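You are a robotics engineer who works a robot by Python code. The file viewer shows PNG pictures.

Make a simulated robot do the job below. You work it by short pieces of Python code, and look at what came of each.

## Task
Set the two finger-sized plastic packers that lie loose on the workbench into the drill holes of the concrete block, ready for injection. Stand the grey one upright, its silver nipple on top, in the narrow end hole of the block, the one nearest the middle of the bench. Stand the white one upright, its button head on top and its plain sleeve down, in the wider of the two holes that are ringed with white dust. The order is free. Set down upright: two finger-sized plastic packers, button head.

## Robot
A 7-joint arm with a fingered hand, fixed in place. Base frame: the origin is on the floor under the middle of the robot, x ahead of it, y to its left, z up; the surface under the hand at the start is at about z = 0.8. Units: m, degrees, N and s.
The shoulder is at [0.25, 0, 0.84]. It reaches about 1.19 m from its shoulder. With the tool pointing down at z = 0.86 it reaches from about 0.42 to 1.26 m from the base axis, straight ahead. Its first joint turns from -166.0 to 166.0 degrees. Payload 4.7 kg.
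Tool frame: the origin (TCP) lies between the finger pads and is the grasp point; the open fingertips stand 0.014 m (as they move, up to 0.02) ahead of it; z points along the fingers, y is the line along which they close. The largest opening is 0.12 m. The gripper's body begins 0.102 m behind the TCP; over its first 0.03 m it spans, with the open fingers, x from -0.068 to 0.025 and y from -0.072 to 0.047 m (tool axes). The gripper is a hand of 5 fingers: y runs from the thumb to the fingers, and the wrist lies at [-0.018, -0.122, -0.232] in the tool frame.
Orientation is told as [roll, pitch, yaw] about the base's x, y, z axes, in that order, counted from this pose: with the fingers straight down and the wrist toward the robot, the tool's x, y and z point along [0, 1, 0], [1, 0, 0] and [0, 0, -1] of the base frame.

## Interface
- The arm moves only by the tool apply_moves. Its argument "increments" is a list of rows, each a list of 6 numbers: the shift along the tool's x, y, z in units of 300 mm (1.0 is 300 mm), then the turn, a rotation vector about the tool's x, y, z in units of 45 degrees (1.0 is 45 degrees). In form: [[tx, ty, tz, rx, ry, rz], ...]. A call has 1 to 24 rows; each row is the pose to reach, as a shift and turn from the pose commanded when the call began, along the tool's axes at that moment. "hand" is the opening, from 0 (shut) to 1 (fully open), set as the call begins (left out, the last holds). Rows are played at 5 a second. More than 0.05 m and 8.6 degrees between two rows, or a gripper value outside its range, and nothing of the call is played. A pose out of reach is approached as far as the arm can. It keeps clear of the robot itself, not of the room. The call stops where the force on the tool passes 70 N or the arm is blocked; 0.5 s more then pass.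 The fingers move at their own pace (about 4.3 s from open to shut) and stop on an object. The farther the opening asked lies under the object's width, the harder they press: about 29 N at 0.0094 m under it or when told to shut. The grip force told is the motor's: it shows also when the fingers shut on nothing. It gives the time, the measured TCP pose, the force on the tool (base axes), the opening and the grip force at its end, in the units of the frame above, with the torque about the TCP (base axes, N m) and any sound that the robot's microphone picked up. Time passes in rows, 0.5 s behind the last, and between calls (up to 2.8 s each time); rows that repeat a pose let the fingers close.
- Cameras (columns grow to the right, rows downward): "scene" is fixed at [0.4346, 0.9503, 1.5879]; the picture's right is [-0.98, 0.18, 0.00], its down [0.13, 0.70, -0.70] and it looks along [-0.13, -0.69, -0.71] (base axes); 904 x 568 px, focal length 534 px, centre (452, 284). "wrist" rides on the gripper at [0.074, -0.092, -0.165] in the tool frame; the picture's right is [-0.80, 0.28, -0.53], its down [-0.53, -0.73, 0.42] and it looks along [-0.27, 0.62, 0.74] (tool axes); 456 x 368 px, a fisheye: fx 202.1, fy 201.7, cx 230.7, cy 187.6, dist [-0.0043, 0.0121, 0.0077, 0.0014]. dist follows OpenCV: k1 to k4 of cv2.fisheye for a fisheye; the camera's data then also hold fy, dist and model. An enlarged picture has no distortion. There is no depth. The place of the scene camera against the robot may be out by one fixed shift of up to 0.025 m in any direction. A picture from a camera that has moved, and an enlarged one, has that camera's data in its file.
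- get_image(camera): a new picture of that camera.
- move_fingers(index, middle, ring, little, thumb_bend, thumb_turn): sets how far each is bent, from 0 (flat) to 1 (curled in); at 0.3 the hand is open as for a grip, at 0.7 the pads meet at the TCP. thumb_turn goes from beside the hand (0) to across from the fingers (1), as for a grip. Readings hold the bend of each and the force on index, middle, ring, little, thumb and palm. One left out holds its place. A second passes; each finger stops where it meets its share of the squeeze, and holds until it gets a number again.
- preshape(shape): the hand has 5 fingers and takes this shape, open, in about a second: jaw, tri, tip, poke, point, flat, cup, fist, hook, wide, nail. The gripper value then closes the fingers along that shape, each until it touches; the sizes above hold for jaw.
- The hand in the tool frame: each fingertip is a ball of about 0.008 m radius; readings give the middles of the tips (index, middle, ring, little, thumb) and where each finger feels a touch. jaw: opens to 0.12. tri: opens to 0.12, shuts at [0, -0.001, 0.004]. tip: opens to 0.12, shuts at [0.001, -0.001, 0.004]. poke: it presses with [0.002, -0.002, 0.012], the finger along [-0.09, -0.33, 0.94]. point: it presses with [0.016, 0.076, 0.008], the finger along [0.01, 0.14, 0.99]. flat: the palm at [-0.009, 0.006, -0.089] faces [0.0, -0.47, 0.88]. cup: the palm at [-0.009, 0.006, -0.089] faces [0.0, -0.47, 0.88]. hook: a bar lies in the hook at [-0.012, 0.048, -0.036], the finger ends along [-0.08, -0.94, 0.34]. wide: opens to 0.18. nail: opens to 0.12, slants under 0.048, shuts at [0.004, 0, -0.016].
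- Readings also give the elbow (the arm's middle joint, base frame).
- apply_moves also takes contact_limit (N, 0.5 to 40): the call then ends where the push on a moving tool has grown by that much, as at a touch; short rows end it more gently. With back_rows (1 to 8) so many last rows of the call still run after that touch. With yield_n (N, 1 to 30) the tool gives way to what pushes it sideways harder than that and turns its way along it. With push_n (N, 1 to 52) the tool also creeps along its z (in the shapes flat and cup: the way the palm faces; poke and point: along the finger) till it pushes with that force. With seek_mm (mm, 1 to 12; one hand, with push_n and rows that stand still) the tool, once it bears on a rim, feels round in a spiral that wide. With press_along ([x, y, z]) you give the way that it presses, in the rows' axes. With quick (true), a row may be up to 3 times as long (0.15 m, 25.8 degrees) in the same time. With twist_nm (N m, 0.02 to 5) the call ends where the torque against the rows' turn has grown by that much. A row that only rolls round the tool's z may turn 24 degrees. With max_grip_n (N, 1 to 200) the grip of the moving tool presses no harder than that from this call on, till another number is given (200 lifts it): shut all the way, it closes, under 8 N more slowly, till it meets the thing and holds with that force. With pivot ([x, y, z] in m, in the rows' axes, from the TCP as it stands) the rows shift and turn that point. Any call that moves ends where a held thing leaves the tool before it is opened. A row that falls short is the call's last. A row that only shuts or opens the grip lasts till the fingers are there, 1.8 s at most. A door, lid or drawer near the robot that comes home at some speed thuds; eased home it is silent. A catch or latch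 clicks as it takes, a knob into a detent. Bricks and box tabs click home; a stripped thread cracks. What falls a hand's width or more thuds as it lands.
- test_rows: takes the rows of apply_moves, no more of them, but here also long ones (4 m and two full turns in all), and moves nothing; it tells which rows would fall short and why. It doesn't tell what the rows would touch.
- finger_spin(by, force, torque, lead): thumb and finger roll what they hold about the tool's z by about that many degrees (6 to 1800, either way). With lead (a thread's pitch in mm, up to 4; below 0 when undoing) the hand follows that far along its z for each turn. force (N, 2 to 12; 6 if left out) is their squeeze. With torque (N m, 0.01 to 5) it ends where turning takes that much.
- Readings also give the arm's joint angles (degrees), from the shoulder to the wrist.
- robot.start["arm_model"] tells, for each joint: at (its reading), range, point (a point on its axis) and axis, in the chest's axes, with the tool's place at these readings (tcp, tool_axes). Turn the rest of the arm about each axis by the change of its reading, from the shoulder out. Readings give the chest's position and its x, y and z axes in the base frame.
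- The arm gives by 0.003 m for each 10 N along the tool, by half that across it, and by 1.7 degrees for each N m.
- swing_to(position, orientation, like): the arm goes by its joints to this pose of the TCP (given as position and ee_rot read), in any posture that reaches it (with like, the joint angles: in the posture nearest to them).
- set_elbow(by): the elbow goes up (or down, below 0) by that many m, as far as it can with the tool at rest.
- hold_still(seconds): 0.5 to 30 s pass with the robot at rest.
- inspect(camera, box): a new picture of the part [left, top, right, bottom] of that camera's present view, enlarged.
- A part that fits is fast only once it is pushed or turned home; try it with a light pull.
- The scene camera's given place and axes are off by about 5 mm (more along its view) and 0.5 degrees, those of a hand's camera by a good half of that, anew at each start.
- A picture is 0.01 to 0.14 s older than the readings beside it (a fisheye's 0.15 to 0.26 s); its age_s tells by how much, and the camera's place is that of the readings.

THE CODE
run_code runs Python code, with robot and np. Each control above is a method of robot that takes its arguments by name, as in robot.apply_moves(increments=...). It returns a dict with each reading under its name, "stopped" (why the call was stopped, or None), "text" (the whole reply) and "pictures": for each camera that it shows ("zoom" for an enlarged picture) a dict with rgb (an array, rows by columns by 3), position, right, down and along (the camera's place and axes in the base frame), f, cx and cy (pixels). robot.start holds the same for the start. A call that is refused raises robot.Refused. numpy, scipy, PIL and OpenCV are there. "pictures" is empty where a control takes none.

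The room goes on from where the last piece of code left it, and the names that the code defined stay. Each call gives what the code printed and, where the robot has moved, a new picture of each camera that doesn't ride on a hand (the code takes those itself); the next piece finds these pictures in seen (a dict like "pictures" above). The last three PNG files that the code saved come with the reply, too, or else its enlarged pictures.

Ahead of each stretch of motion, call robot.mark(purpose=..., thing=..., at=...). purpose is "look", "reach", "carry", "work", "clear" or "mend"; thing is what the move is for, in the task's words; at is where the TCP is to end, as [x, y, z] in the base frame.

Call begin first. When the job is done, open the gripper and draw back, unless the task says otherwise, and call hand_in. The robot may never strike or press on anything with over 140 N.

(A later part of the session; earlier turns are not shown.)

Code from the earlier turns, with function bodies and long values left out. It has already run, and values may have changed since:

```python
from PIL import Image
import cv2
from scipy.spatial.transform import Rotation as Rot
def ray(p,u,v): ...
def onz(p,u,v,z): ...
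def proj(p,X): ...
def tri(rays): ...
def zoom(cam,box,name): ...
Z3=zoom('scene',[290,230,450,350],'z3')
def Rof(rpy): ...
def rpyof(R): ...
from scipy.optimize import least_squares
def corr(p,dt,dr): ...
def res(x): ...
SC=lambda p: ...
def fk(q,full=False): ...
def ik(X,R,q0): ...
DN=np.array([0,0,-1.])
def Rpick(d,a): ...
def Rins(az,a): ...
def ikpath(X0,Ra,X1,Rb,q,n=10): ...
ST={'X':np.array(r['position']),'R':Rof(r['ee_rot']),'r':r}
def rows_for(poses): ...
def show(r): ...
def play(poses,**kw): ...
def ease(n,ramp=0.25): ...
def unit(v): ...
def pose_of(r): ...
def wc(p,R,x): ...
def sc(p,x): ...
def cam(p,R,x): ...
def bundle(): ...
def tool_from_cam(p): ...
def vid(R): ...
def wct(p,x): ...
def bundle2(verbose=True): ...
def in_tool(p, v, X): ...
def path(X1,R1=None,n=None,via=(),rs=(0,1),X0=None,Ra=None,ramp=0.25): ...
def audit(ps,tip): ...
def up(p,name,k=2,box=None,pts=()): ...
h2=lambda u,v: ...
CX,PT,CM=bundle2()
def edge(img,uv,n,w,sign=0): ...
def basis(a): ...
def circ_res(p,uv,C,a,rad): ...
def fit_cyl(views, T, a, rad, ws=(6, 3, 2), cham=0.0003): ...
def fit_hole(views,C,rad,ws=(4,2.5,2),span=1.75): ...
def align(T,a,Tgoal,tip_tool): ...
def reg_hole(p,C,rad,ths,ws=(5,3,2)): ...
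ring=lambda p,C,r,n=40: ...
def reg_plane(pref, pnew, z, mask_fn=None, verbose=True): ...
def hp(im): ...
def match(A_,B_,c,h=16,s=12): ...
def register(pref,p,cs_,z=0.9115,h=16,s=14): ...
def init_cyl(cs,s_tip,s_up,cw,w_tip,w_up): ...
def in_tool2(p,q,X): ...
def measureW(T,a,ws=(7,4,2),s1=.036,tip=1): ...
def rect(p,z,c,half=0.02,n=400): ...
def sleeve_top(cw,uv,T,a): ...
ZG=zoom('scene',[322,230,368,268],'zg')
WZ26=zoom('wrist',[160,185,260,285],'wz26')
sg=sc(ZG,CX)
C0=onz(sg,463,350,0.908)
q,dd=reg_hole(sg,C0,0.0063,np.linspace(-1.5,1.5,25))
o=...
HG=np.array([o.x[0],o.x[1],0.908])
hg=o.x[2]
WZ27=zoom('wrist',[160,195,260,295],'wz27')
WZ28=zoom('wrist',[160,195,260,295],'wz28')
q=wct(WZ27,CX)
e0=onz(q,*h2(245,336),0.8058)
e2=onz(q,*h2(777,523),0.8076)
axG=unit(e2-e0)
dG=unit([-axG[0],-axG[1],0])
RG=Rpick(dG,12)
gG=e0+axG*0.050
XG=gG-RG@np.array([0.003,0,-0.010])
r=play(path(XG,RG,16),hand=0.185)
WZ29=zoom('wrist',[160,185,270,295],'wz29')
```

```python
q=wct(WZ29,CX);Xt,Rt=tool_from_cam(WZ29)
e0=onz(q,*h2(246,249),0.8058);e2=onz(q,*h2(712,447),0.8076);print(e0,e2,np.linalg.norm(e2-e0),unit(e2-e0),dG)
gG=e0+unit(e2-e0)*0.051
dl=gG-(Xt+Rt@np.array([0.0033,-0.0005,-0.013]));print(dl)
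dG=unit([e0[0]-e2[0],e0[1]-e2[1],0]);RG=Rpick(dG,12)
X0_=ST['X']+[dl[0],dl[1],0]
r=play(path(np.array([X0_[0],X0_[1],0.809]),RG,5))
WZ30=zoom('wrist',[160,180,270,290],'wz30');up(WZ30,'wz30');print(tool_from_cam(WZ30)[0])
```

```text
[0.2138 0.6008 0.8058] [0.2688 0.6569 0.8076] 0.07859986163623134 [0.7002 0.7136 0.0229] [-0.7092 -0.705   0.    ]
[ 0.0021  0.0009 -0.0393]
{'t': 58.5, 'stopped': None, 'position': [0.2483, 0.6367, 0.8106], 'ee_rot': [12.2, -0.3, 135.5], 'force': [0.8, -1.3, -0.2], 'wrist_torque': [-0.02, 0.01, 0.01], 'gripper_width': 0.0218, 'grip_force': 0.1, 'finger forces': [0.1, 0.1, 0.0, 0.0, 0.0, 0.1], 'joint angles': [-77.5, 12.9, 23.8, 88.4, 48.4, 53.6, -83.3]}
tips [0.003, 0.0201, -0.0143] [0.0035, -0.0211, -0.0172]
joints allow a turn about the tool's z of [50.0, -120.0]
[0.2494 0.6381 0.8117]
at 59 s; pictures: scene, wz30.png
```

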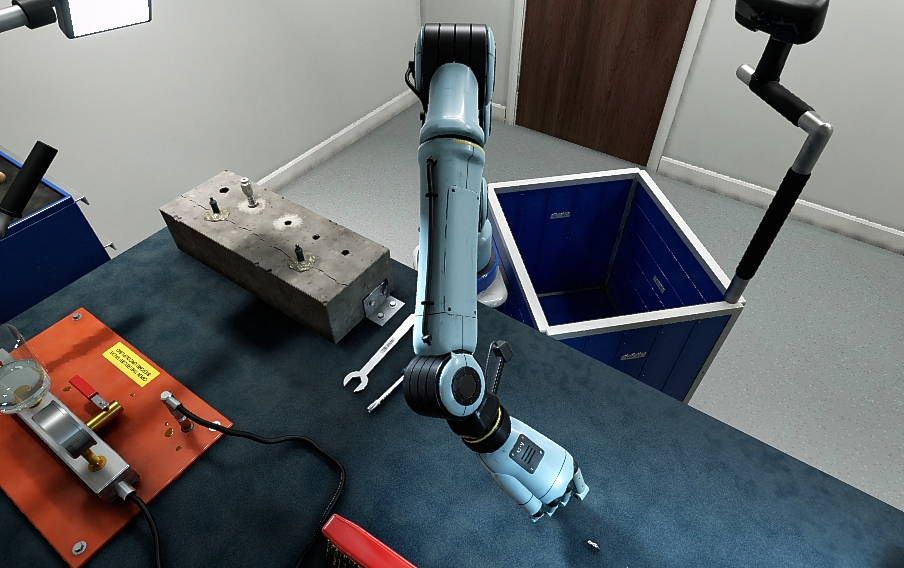

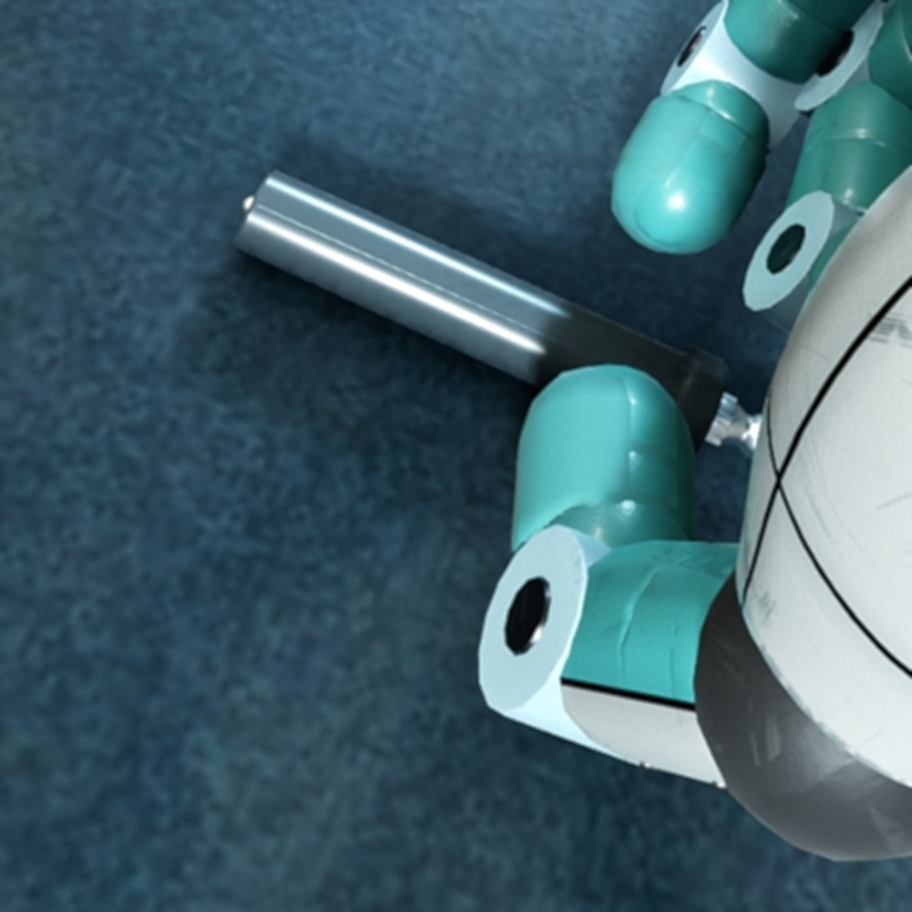

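```python
q=wct(WZ30,CX);Xt,Rt=tool_from_cam(WZ30)
e0=onz(q,*h2(255,208),0.8058);e2=onz(q,*h2(722,419),0.8074);print(e0,e2,unit(e2-e0))
gG=e0+unit(e2-e0)*0.051
dl=gG-(Xt+Rt@np.array([0.0033,-0.0005,-0.013]));print(dl)
X0_=ST['X']+[dl[0],dl[1],0]
r=play([(np.array([X0_[0],X0_[1],z]),RG) for z in(0.805,0.801,0.798,0.796,0.7945,0.793,0.7915,0.790,0.7885,0.787)],contact_limit=2.5);print(r['text'])
WZ31=zoom('wrist',[160,180,270,290],'wz31');up(WZ31,'wz31');print(tool_from_cam(WZ31)[0])
```

```text
[0.2128 0.6013 0.8058] [0.2641 0.6526 0.8074] [0.7075 0.7064 0.0221]
[-0.0006 -0.     -0.0181]
{'t': 60.8, 'stopped': "stopped in row 9: the force on the tool changed by as much as was asked; the commanded pose now lies on the row's line, as far along as the tool got", 'position': [0.2465, 0.6374, 0.7937], 'ee_rot': [12.1, -0.3, 135.4], 'force': [0.5, 0.5, 2.0], 'wrist_torque': [-0.02, -0.02, -0.01], 'gripper_width': 0.0221, 'grip_force': 0.1, 'finger forces': [0.4, 0.0, 0.0, 0.0, 1.4, 0.0], 'joint angles': [-77.6, 13.5, 24.9, 88.6, 49.5, 52.3, -85.0]}
tips [0.0036, 0.02, -0.0141] [0.0026, -0.0195, -0.0171]
touch [[-0.0022, 0.0142, -0.0065], None, None, None, [-0.002, -0.0132, -0.007]]
joints allow a turn about the tool's z of [40.0, -120.0]
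stopped in row 9 the force on the tool changed by as much as was asked; the commanded pose now lies on the row's line, as far along as the tool got
t: 60.8
position: [0.2465, 0.6374, 0.7937]
ee_rot: [12.1, -0.3, 135.4]
force: [0.5, 0.5, 2.0]
wrist_torque: [-0.02, -0.02, -0.01]
gripper_width: 0.0221
grip_force: 0.1
shape: nail
bend: [0.72, 0.93, 0.95, 0.96, 0.48, 1.0]
finger forces: [0.4, 0.0, 0.0, 0.0, 1.4, 0.0]
fingertips: [[0.0036, 0.02, -0.0141], [-0.0103, -0.0056, -0.0566], [-0.03, -0.008, -0.0651], [-0.0432, -0.0099, -0.0727], [0.0026, -0.0195, -0.0171]]
touch: [[-0.0022, 0.0142, -0.0065], -, -, -, [-0.002, -0.0132, -0.007]]
joint angles: [-77.6, 13.5, 24.9, 88.6, 49.5, 52.3, -85.0]
elbow: [0.3037, 0.2363, 1.2433]
joints allow a turn about the tool's z of: [40.0, -120.0]
chest position: [0.2494, 0.0003, 0.8401]
chest axes: [[1.0, 0.0, -0.0001], [0.0, 1.0, -0.0001], [0.0001, 0.0001, 1.0]]
stopped in row 9: the force on the tool changed by as much as was asked; the commanded pose now lies on the row's line, as far along as the tool got
[0.2484 0.6379 0.7933]
at 61 s; pictures: scene, wz31.png
```

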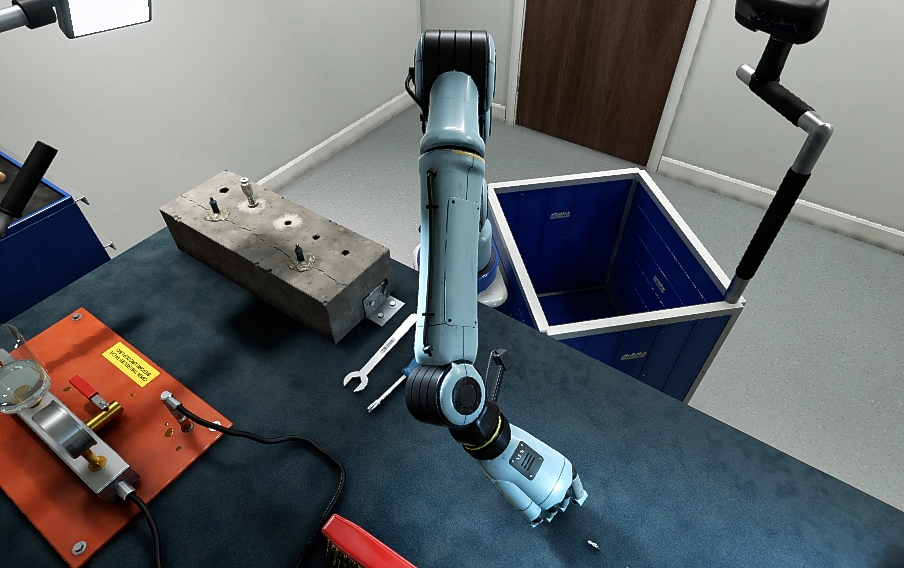

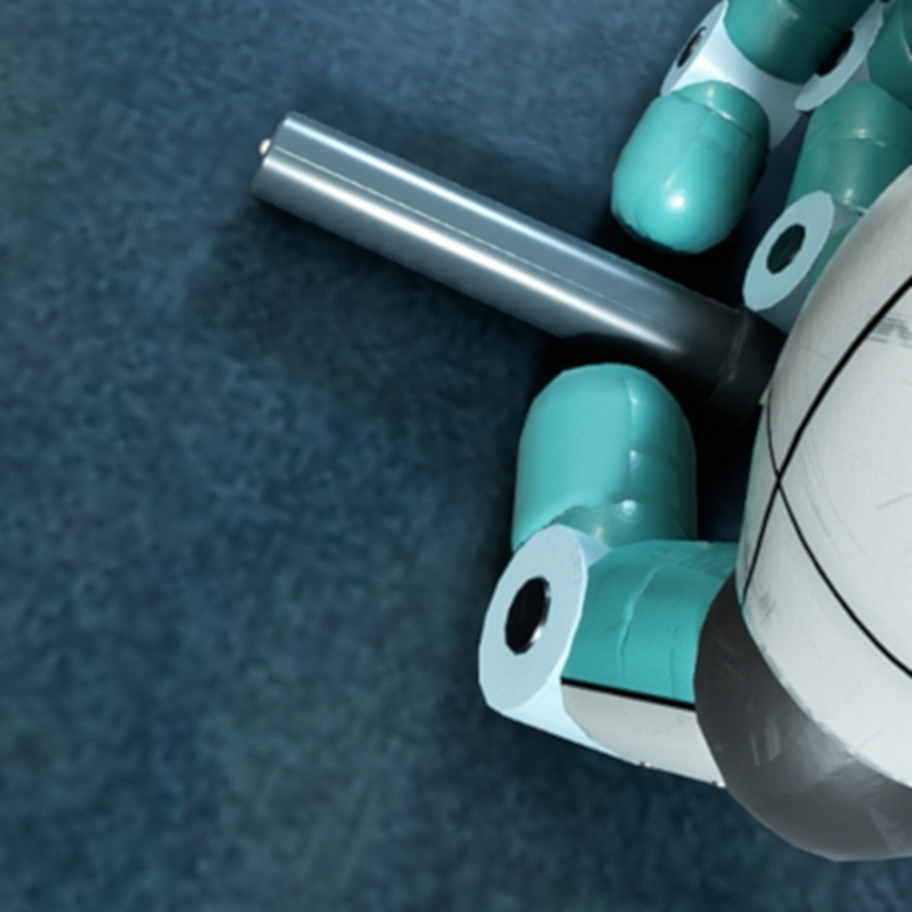

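```python
r=play([(ST['X'],ST['R'])]*8,hand=0.0,max_grip_n=5,push_n=3,press_along=(ST['R'].T@DN).tolist());print(r['fingertips'])
WZ32=zoom('wrist',[160,180,270,290],'wz32');up(WZ32,'wz32');print(tool_from_cam(WZ32)[0])
```

```text
{'t': 63.7, 'stopped': None, 'position': [0.2457, 0.6382, 0.7923], 'ee_rot': [12.1, -0.3, 135.4], 'force': [-1.6, -0.8, 2.9], 'wrist_torque': [0.03, -0.02, 0.03], 'gripper_width': 0.008, 'grip_force': 5.1, 'finger forces': [5.3, 0.0, 0.1, 0.1, 6.7, 0.0], 'joint angles': [-77.7, 13.4, 24.9, 88.6, 49.6, 52.2, -85.0]}
tips [0.004, 0.0111, -0.0145] [0.0029, -0.0153, -0.0168]
mean force [-0.17, -0.81, 2.92]
touch [[0.003, 0.005, -0.0131], None, None, None, [0.0014, -0.0078, -0.0139]]
joints allow a turn about the tool's z of [40.0, -120.0]
[[0.004, 0.0111, -0.0145], [-0.0113, -0.0027, -0.0681], [-0.0303, -0.0072, -0.0762], [-0.0439, -0.0074, -0.082], [0.0029, -0.0153, -0.0168]]
[0.2462 0.6377 0.7926]
at 64 s; pictures: scene, wz32.png
```

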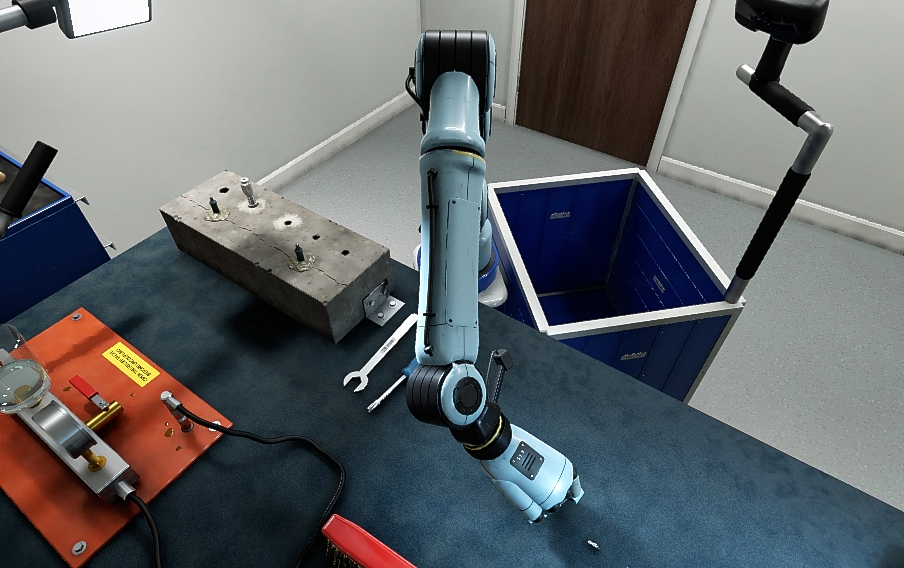

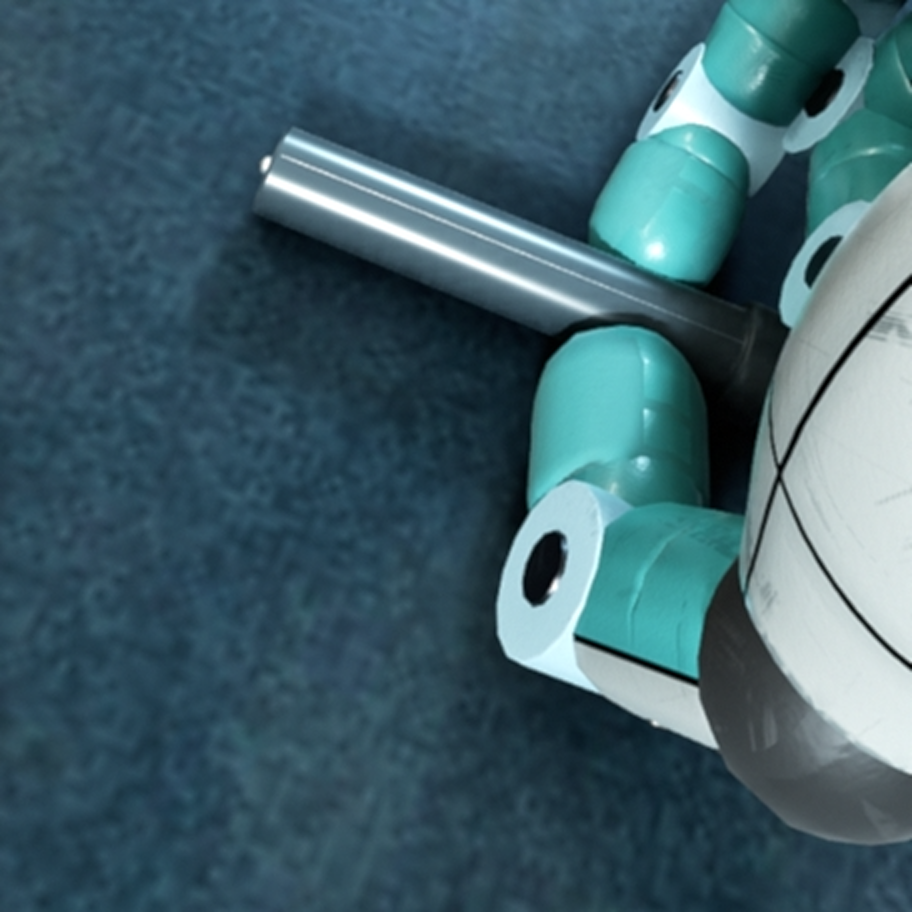

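```python
robot.mark(purpose='carry',thing='grey packer',at=[0.505,0.19,0.935])
X0_=ST['X'].copy()
r=play([(X0_+[0,0,d],ST['R']) for d in(0.003,0.009,0.016,0.022,0.025)])
WZ33=zoom('wrist',[160,180,270,290],'wz33');up(WZ33,'wz33');print(tool_from_cam(WZ33)[0])
```

```text
{'t': 65.1, 'stopped': None, 'position': [0.2453, 0.6369, 0.8172], 'ee_rot': [12.2, -0.3, 135.4], 'force': [-1.8, 0.2, -0.4], 'wrist_torque': [0.03, 0.03, -0.01], 'gripper_width': 0.008, 'grip_force': 3.1, 'finger forces': [2.6, 0.0, 0.1, 0.0, 2.8, 0.1], 'joint angles': [-77.7, 12.5, 23.8, 88.3, 48.2, 53.8, -82.7]}
tips [0.004, 0.0111, -0.0145] [0.0024, -0.0153, -0.0174]
touch [[0.0026, 0.0045, -0.0135], None, None, None, [0.0019, -0.0076, -0.0162]]
joints allow a turn about the tool's z of [50.0, -120.0]
[0.2468 0.6378 0.817 ]
at 65 s; pictures: scene, wz33.png
```

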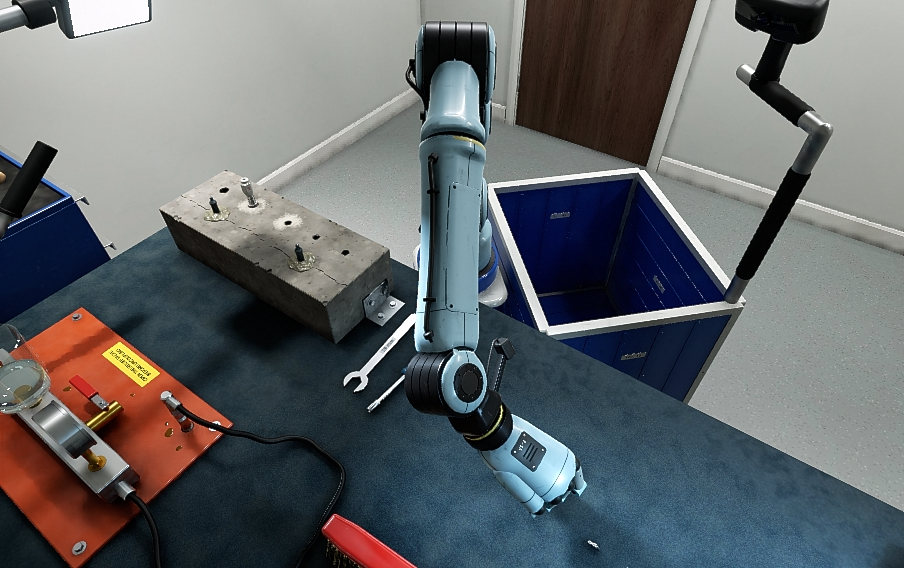

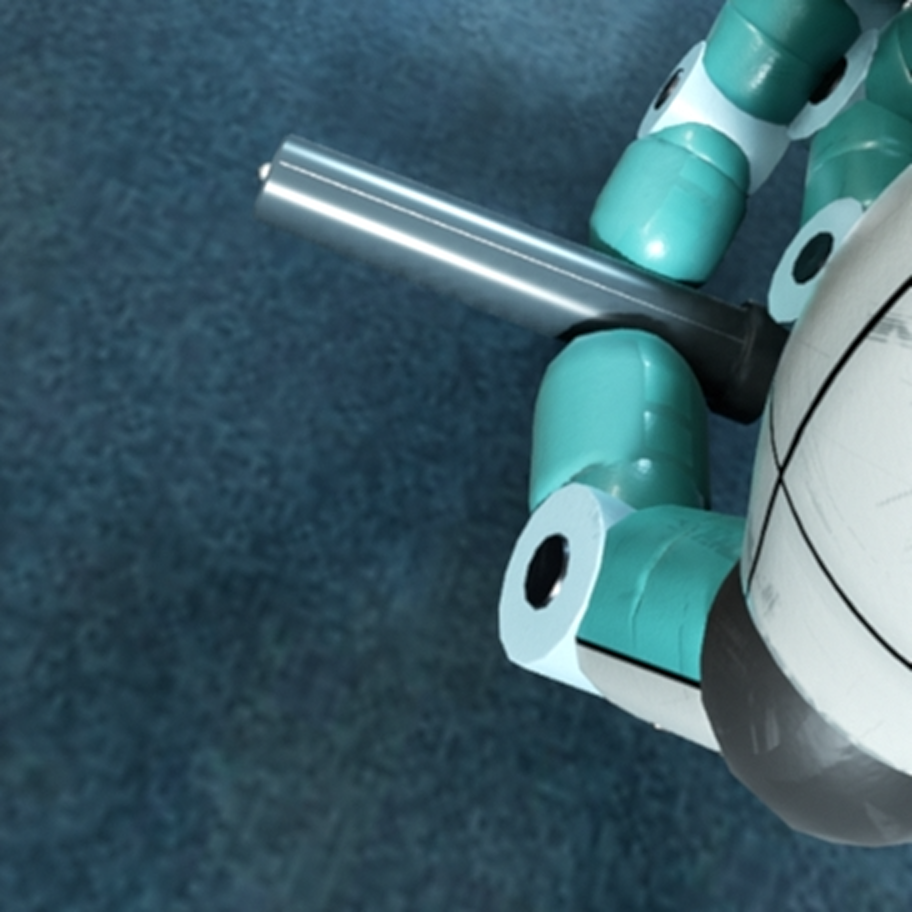

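```python
aG=13.3;gpG=np.array([0.0025,-0.0015,-0.0145]);tipG=gpG+0.051*np.array([np.cos(np.radians(aG)),0,np.sin(np.radians(aG))])
uL=np.array([1.,0.1,0]);uL=unit(uL)
RI=Rot.from_rotvec(np.cross([0,0,1.],uL)*np.radians(5)).as_matrix()@Rins(-58,aG)
XI=np.array([HG[0],HG[1],0.911+0.024])-RI@tipG
ps=path(XI,RI,24,via=[[0.26,0.61,0.98],[0.45,0.29,1.06]],ramp=0.25)
audit(ps,tipG)
```

```text
[0.246 0.638 0.82 ] tip [0.211 0.601 0.833] cam [0.283 0.545 0.997] [-78.  12.  24.  88.  48.  54. -82.] 0.0 0.003 0.6
[0.247 0.636 0.828] tip [0.211 0.6   0.841] cam [0.279 0.544 1.006] [-78.  11.  23.  89.  46.  53. -79.] 0.0 0.008 1.7
[0.249 0.632 0.841] tip [0.212 0.597 0.853] cam [0.271 0.54  1.021] [-79.  10.  22.  90.  43.  51. -75.] 0.0 0.014 2.9
[0.253 0.624 0.859] tip [0.214 0.591 0.868] cam [0.262 0.533 1.04 ] [-80.   8.  21.  91.  38.  50. -69.] 0.0 0.019 4.0
[0.261 0.612 0.879] tip [0.219 0.581 0.886] cam [0.251 0.522 1.061] [-81.   6.  20.  92.  31.  49. -62.] 0.0 0.025 5.2
[0.271 0.593 0.901] tip [0.227 0.566 0.905] cam [0.24  0.508 1.083] [-82.   3.  18.  94.  23.  48. -52.] 0.0 0.031 6.3
[0.284 0.571 0.922] tip [0.238 0.547 0.922] cam [0.23  0.491 1.101] [-83.  -1.  17.  96.  13.  48. -42.] 0.0 0.033 6.9
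[0.298 0.547 0.94 ] tip [0.251 0.526 0.936] cam [0.223 0.475 1.114] [-84.  -4.  16.  98.   4.  49. -32.] 0.0 0.033 6.9
[0.313 0.521 0.956] tip [0.265 0.504 0.948] cam [0.217 0.458 1.123] [-85.  -6.  16.  99.  -5.  51. -23.] 0.0 0.033 6.9
[0.329 0.495 0.969] tip [0.28  0.482 0.957] cam [0.213 0.442 1.127] [-86.  -9.  16. 101. -14.  54. -14.] 0.0 0.033 6.9
[0.345 0.468 0.981] tip [0.296 0.458 0.964] cam [0.211 0.427 1.128] [-88. -11.  16. 103. -21.  57.  -7.] 0.0 0.033 6.9
[0.361 0.441 0.99 ] tip [0.314 0.434 0.969] cam [0.212 0.412 1.125] [-89. -14.  16. 105. -28.  60.  -0.] 0.0 0.033 6.9
[0.378 0.413 0.998] tip [0.332 0.409 0.973] cam [0.215 0.398 1.119] [-89. -16.  16. 107. -35.  64.   6.] 0.0 0.033 6.9
[0.395 0.385 1.005] tip [0.351 0.384 0.975] cam [0.221 0.384 1.11 ] [-90. -18.  17. 109. -40.  68.  11.] 0.0 0.033 6.9
[0.412 0.356 1.009] tip [0.371 0.358 0.976] cam [0.229 0.371 1.098] [-90. -19.  18. 111. -46.  72.  16.] 0.0 0.033 6.9
[0.429 0.328 1.012] tip [0.392 0.332 0.975] cam [0.241 0.357 1.083] [-90. -21.  18. 113. -50.  76.  20.] 0.0 0.033 6.9
[0.446 0.299 1.013] tip [0.413 0.306 0.973] cam [0.255 0.344 1.066] [-89. -22.  19. 116. -55.  79.  25.] 0.0 0.033 6.9
[0.463 0.271 1.011] tip [0.435 0.279 0.969] cam [0.272 0.33  1.046] [-88. -24.  21. 118. -59.  82.  29.] 0.0 0.033 6.9
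[0.479 0.245 1.007] tip [0.455 0.254 0.962] cam [0.29  0.318 1.025] [-87. -24.  22. 121. -63.  85.  33.] 0.0 0.031 6.3
[0.492 0.224 1.002] tip [0.471 0.234 0.955] cam [0.307 0.308 1.006] [-85. -25.  23. 123. -66.  87.  37.] 0.0 0.025 5.2
[0.501 0.208 0.996] tip [0.484 0.219 0.947] cam [0.32  0.3   0.989] [-83. -25.  25. 124. -68.  88.  40.] 0.0 0.019 4.0
[0.508 0.197 0.99 ] tip [0.493 0.209 0.941] cam [0.33  0.295 0.976] [-82. -25.  26. 125. -70.  89.  43.] 0.0 0.014 2.9
[0.512 0.191 0.986] tip [0.498 0.202 0.937] cam [0.336 0.292 0.967] [-81. -25.  27. 126. -71.  90.  45.] 0.0 0.008 1.7
[0.513 0.189 0.984] tip [0.5   0.201 0.935] cam [0.338 0.291 0.964] [-81. -25.  27. 126. -71.  90.  45.] 0.0 0.003 0.6
every row is in reach
fingertips at the last pose, as now bent (base frame): [[0.515, 0.209, 0.985], [0.48, 0.239, 1.013], [0.478, 0.241, 1.034], [0.476, 0.242, 1.049], [0.492, 0.196, 0.989]]
at 65 s; pictures: scene
```

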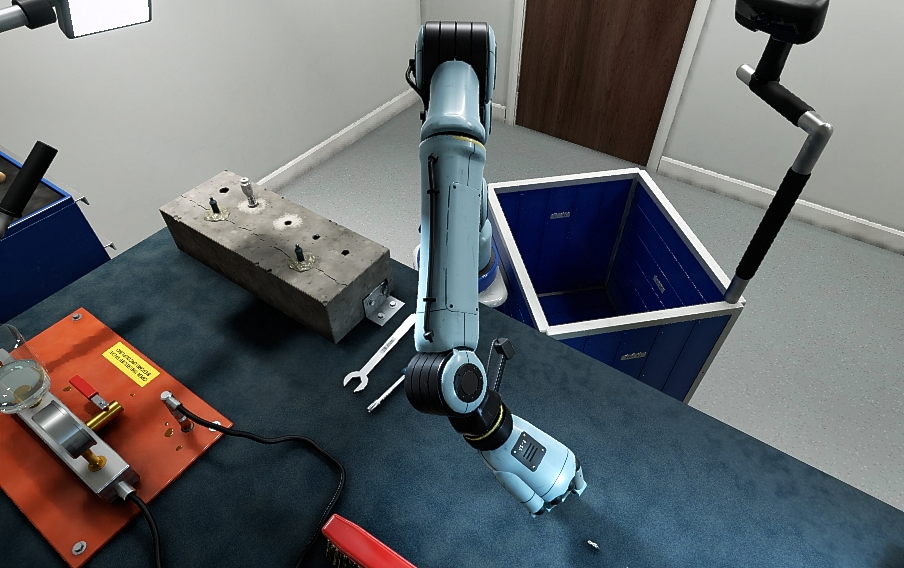

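```python
r=play(ps,max_grip_n=6);r30=r;X30,R30=pose_of(r)
W3=robot.get_image(camera='wrist')['pictures']['wrist'];Image.fromarray(W3['rgb']).resize((912,736)).save('w.png')
WZ34=zoom('wrist',[158,160,238,240],'wz34');up(WZ34,'wz34')
Z22=zoom('scene',[318,218,368,263],'z22')
print(tool_from_cam(WZ34)[0],ST['X'])
```

```text
{'t': 70.2, 'stopped': None, 'position': [0.5132, 0.1908, 0.9872], 'ee_rot': [-74.7, 4.5, 32.5], 'force': [0.0, -0.1, 0.0], 'wrist_torque': [0.0, -0.01, 0.03], 'gripper_width': 0.0068, 'grip_force': 2.8, 'finger forces': [2.9, 0.0, 0.0, 0.0, 2.9, 0.1], 'joint angles': [-81.3, -24.6, 26.2, 125.8, -71.2, 90.0, 44.7]}
tips [0.0042, 0.0109, -0.0139] [0.003, -0.0159, -0.016]
touch [[0.0049, 0.0038, -0.0124], None, None, None, [0.0031, -0.0079, -0.0152]]
joints allow a turn about the tool's z of [50.0, -160.0]
[0.5134 0.1892 0.9885] [0.5129 0.1893 0.9842]
at 70 s; pictures: scene, w.png, wz34.png, z22.png
```

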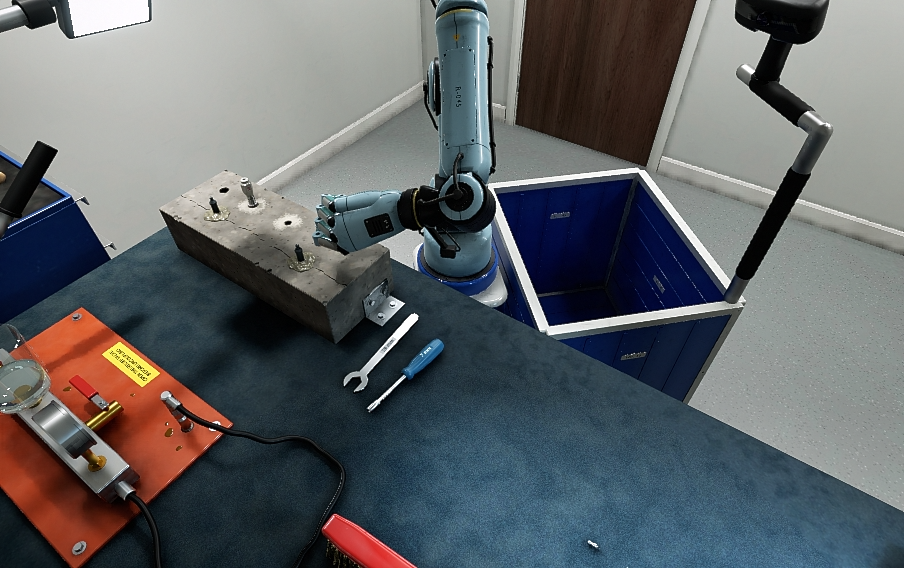

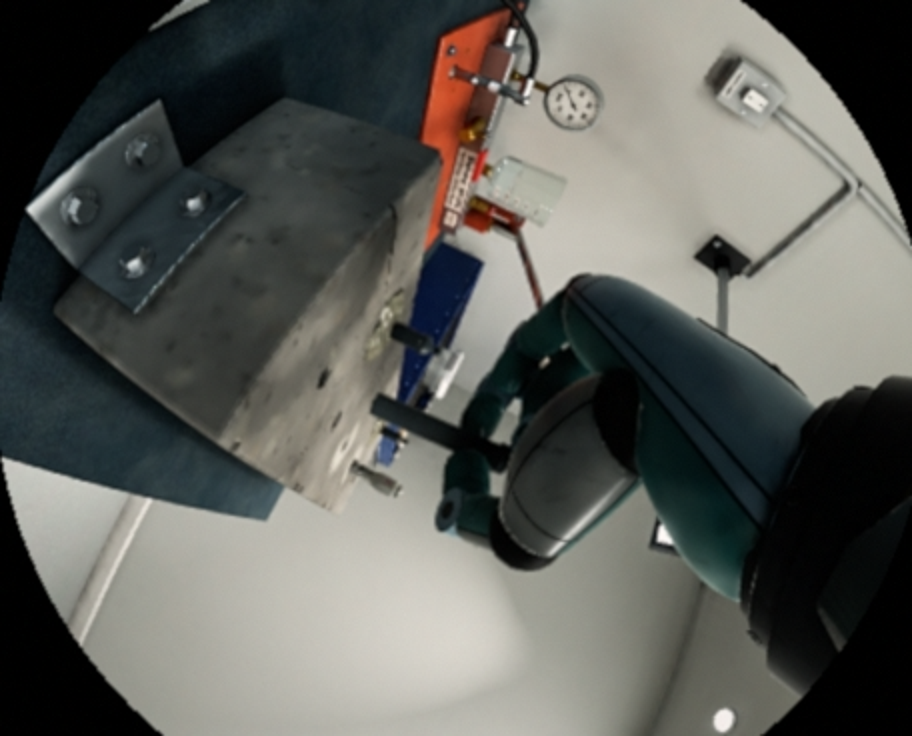

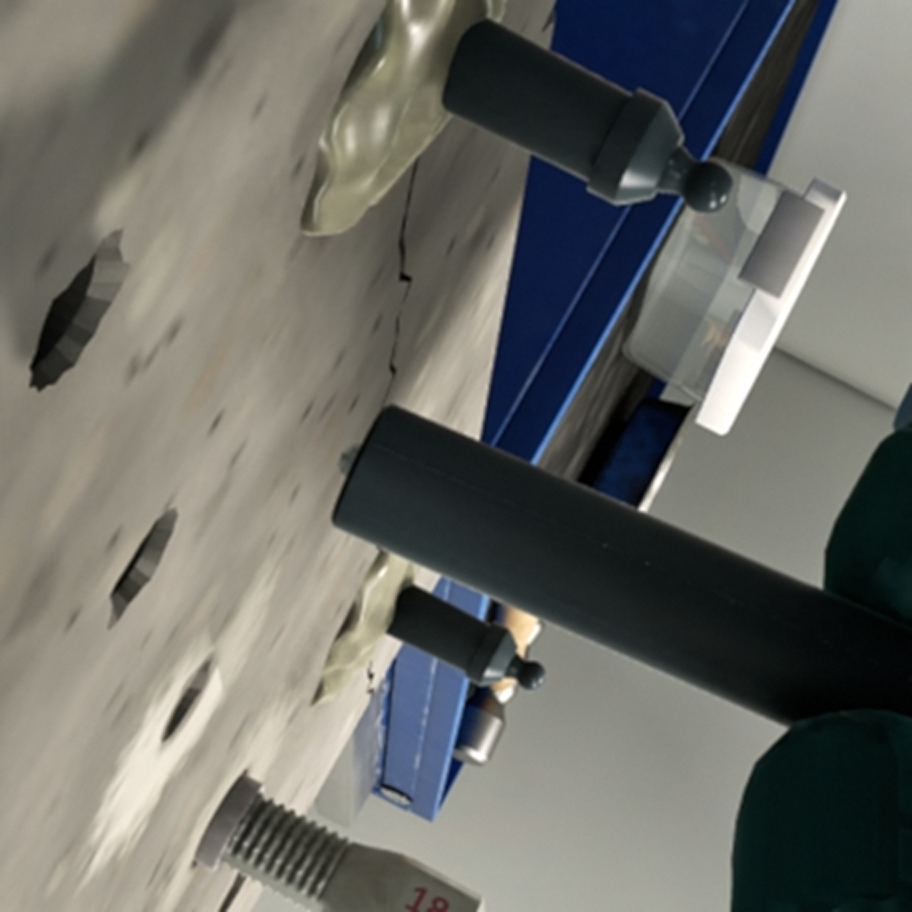

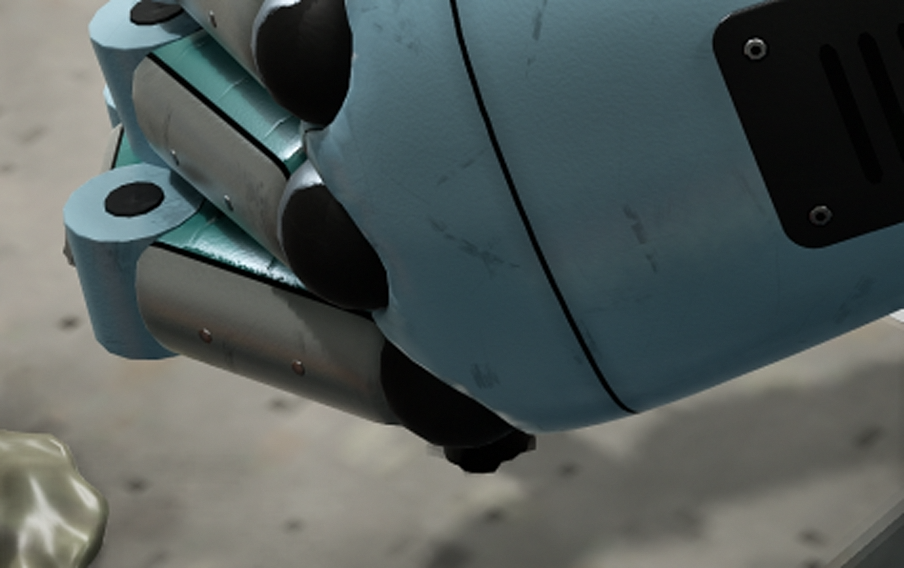

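```python
def zavg(cam_,box,n=4):
    ps_=[robot.inspect(camera=cam_,box=box)['pictures']['zoom'] for _ in range(n)]
    q=dict(ps_[0]);q['rgb']=np.mean([p['rgb'].astype(float) for p in ps_],0).round().astype(np.uint8);return q
def upg(p,name,k=2,g=0.6,**kw):
    q=dict(p);q['rgb']=(255*(p['rgb']/255.)**g).astype(np.uint8);up(q,name,k,**kw)
WZ35=zavg('wrist',[180,180,256,256]);upg(WZ35,'a')
WZ36=zavg('wrist',[95,120,215,240]);upg(WZ36,'b',g=0.8)
WZ37=zavg('wrist',[150,55,260,165]);upg(WZ37,'c',g=0.8)
```

```text
at 70 s; pictures: a.png, b.png, c.png
```

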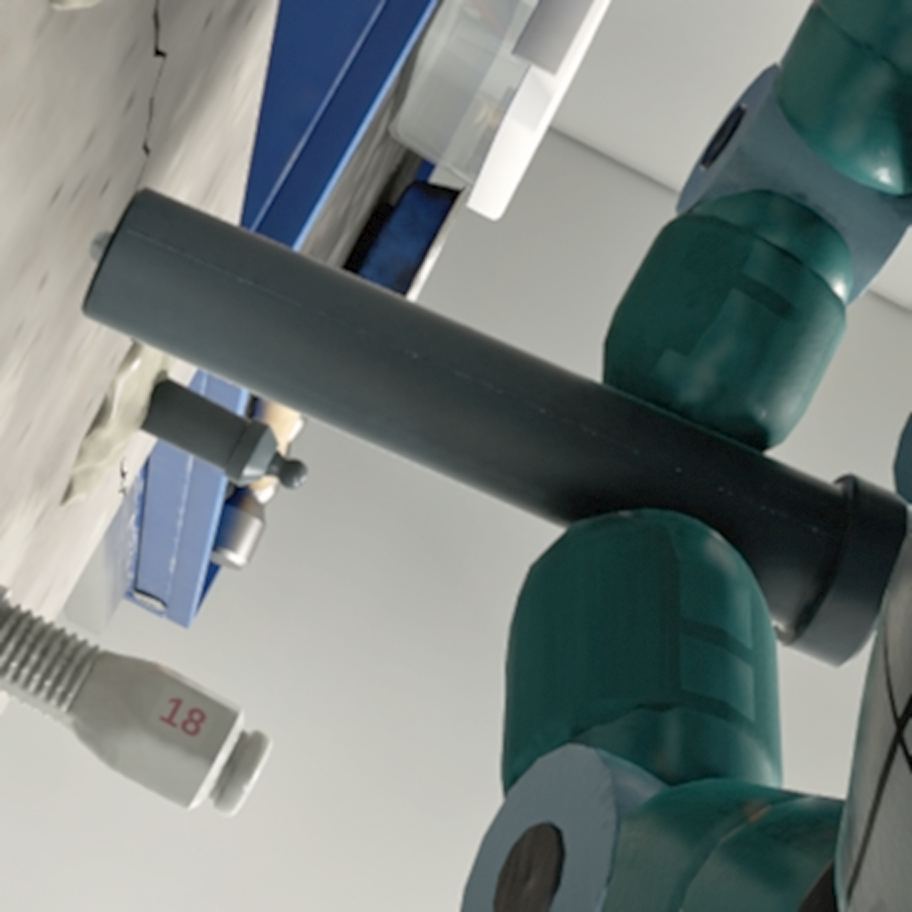

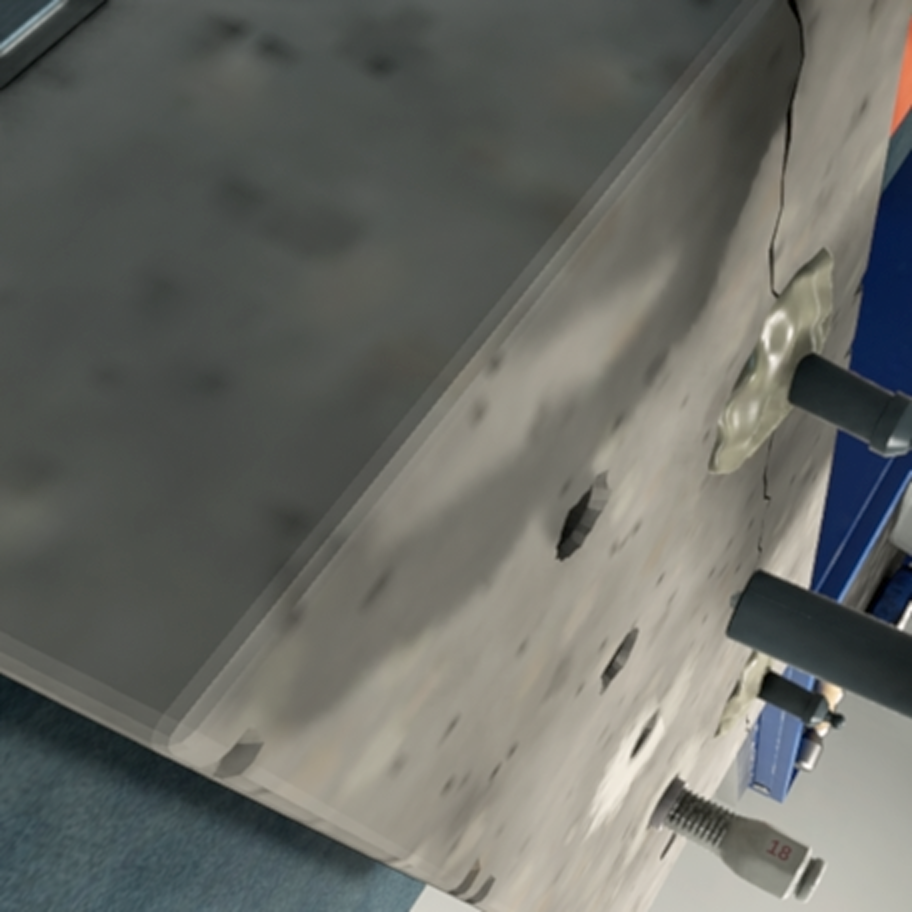

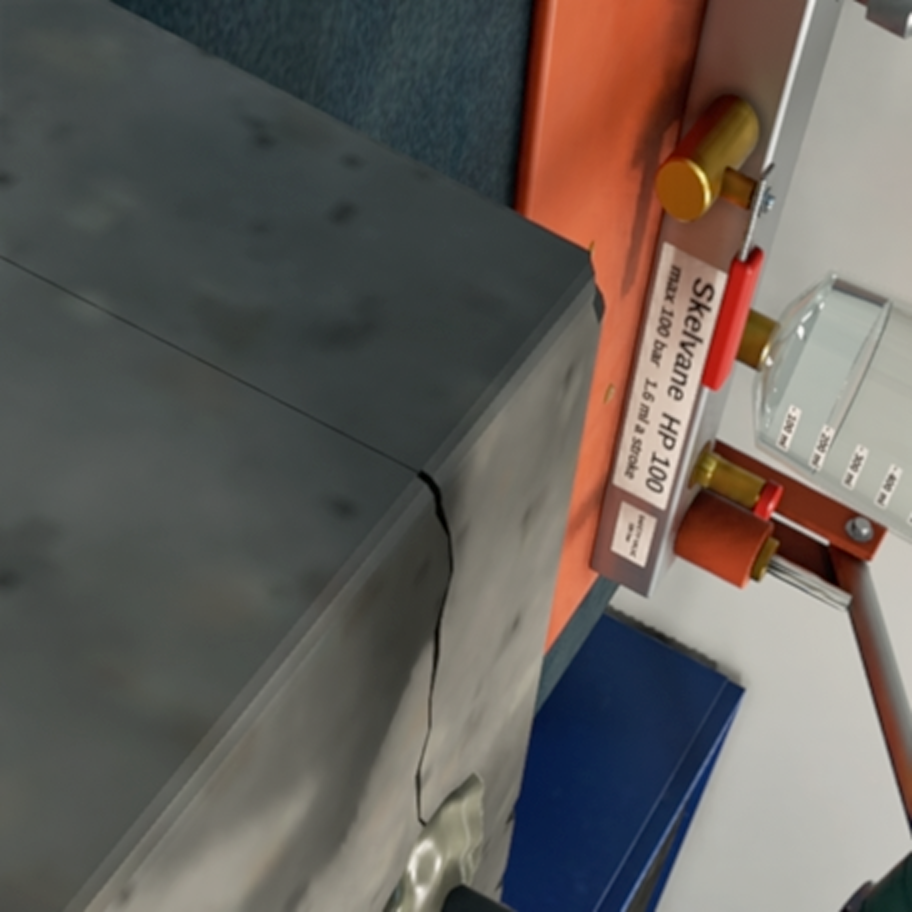

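```python
up(Z3,'a',2,(0,0,600,400))
```

```text
at 70 s; pictures: a.png
```

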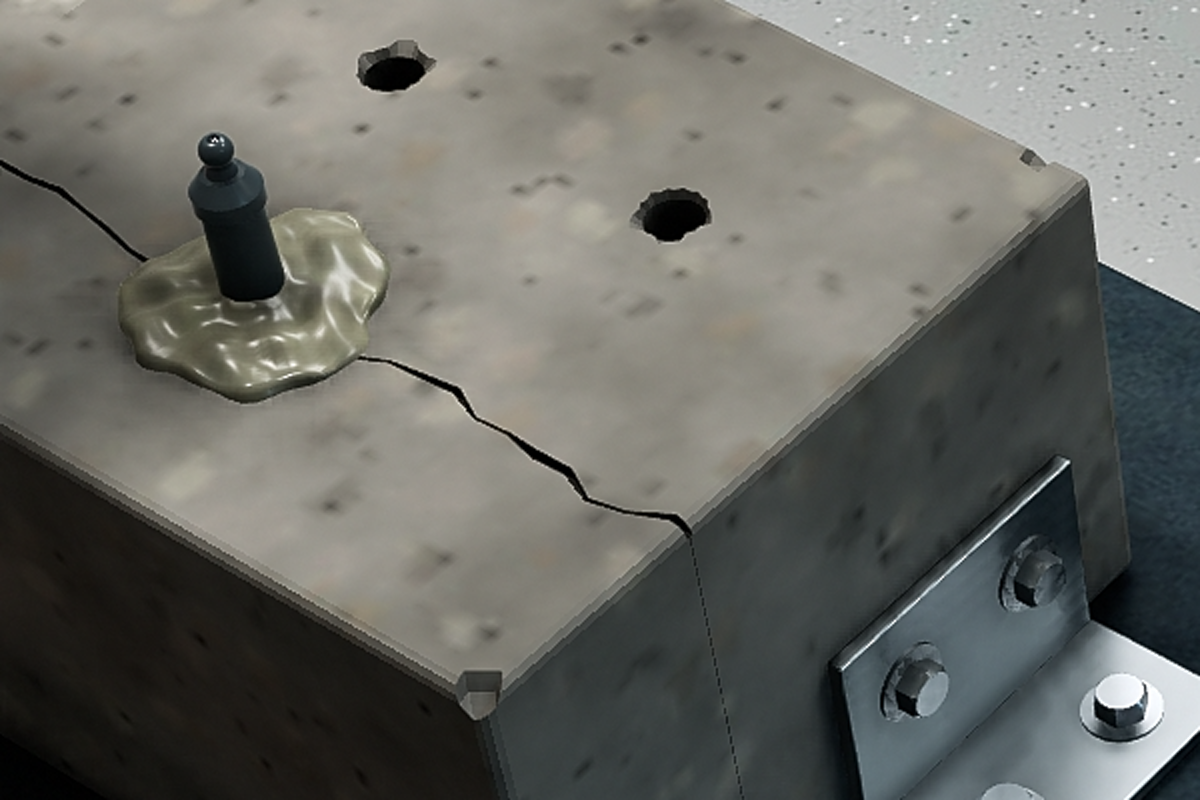

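```python
s3=sc(Z3,CX);ZT=0.9112
F2=[onz(s3,*h2(*c),ZT) for c in[(540,183),(680,273),(640,305),(960,213),(918,289),(776,104),(630,44),(490,62),(362,129),(585,497),(670,517),(460,392),(734,57),(473,94)]]
def feat_obs(q,F,h=12,s=10,thr=0.6,ref=None):
    ref=s3 if ref is None else ref
    big=dict(q);big['f']=q['f']*3;big['cx']=q['cx']*3+1;big['cy']=q['cy']*3+1
    wp=cv2.resize(cv2.warpPerspective(ref['rgb'],reg_plane(ref,big,ZT),(1368,1368)),(456,456),interpolation=cv2.INTER_AREA)
    A_,B_=hp(wp),hp(q['rgb']);obs=[]
    for Xw in F:
        c=proj(q,Xw).round()
        if min(c)<h+s or max(c)>456-h-s: continue
        d,sc_=match(A_,B_,c,h,s);print(c,d,round(float(sc_),2))
        if sc_>thr: obs.append((onz(q,*c,ZT),c+d))
    return obs,wp
obs=[]
for n,p in(('34',WZ34),('36',WZ36),('37',WZ37)):
    print(n);o_,wp=feat_obs(wct(p,CX),F2);obs+=[(p,X,uv,0.7) for X,uv in o_]
    if n=='36':Image.fromarray(np.hstack([wp,p['rgb']])).save('a.png')
gp1=onz(s3,*h2(216,149),0.9492);print(gp1,PT['gp1'])
obs+=[(WZ34,gp1,np.array(h2(707,187)),1.5),(WZ34,PT['gp2'],np.array(h2(531,675)),1.0),(WZ34,onz(sc(ZG,CX),392,349,ZT),np.array(h2(120,231)),1.0)]
def solve_cam(obs):
    o=least_squares(lambda x:np.r_[np.concatenate([(proj(corr(wct(p,CX),x[:3],x[3:]),X)-uv)/sg for p,X,uv,sg in obs]),x[:3]/0.002,x[3:]/0.003],np.zeros(6),x_scale=.001,loss='soft_l1')
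    print(o.x,np.sqrt(np.diag(np.linalg.inv(o.jac.T@o.jac))));print(o.fun.round(1));return o.x
x30=solve_cam(obs)
C30=lambda p:corr(wct(p,CX),x30[:3],x30[3:])
upg(WZ34,'b',6,box=(0,100,100,210),pts=ring(C30(WZ34),HG,hg))
```

```text
34
[ 83. 168.] [-7.4375  8.6875] 1.01
[79. 60.] [-8.4375 10.3125] 0.86
[ 42. 302.] [-6.3125  6.6875] 1.01
[114. 203.] [-6.4375  7.3125] 1.01
[ 63. 262.] [-6.4375  6.5625] 0.98
36
[316. 265.] [-5.4375  6.3125] 0.9
[314. 204.] [-5.4375  6.6875] 0.7
[333. 177.] [-6.3125  7.6875] 0.88
[194. 286.] [-6.5625  8.4375] 1.0
[246. 196.] [-7.5625 10.3125] 0.83
[230. 358.] [-5.1875  5.6875] 1.01
[255. 376.] [-4.4375  4.4375] 0.52
[293. 341.] [-3.5625  3.4375] 0.96
[333. 285.] [-3.5625  3.5625] 1.01
[407.  22.] [-7.3125  8.5625] 0.86
[390. 115.] [-4.9375  6.3125] 0.97
[229. 388.] [-4.4375  4.5625] 1.01
[305. 318.] [-7.5625 10.3125] 0.93
37
[232. 278.] [-7.3125  9.1875] 0.89
[227. 243.] [-7.6875 10.3125] 0.67
[214. 377.] [-5.0625  6.8125] 0.97
[0.578  0.2121 0.9492] [0.578  0.2129 0.9488]
[-0.0004  0.0037  0.0015  0.0003  0.0021 -0.0035] [0.0002 0.0002 0.0003 0.0011 0.0013 0.0011]
[-0.6  0.2 -2.3  2.5 -0.1  0.   0.3 -0.7 -0.2  0.7  1.5 -1.9 -0.3  0.1
  0.9 -1.2 -0.3  0.2  0.2 -1.   0.6 -0.6  0.   0.4  0.1  0.4  1.  -0.3
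 -0.4 -0.   0.2 -0.1  5.6 -9.1  0.4 -0.5 -0.3 -0.1 -0.6 -0.2 -4.   1.8
 -1.5  0.2  1.2 24.1 -0.2  1.9  0.8  0.1  0.7 -1.2]
at 70 s; pictures: a.png, b.png
```

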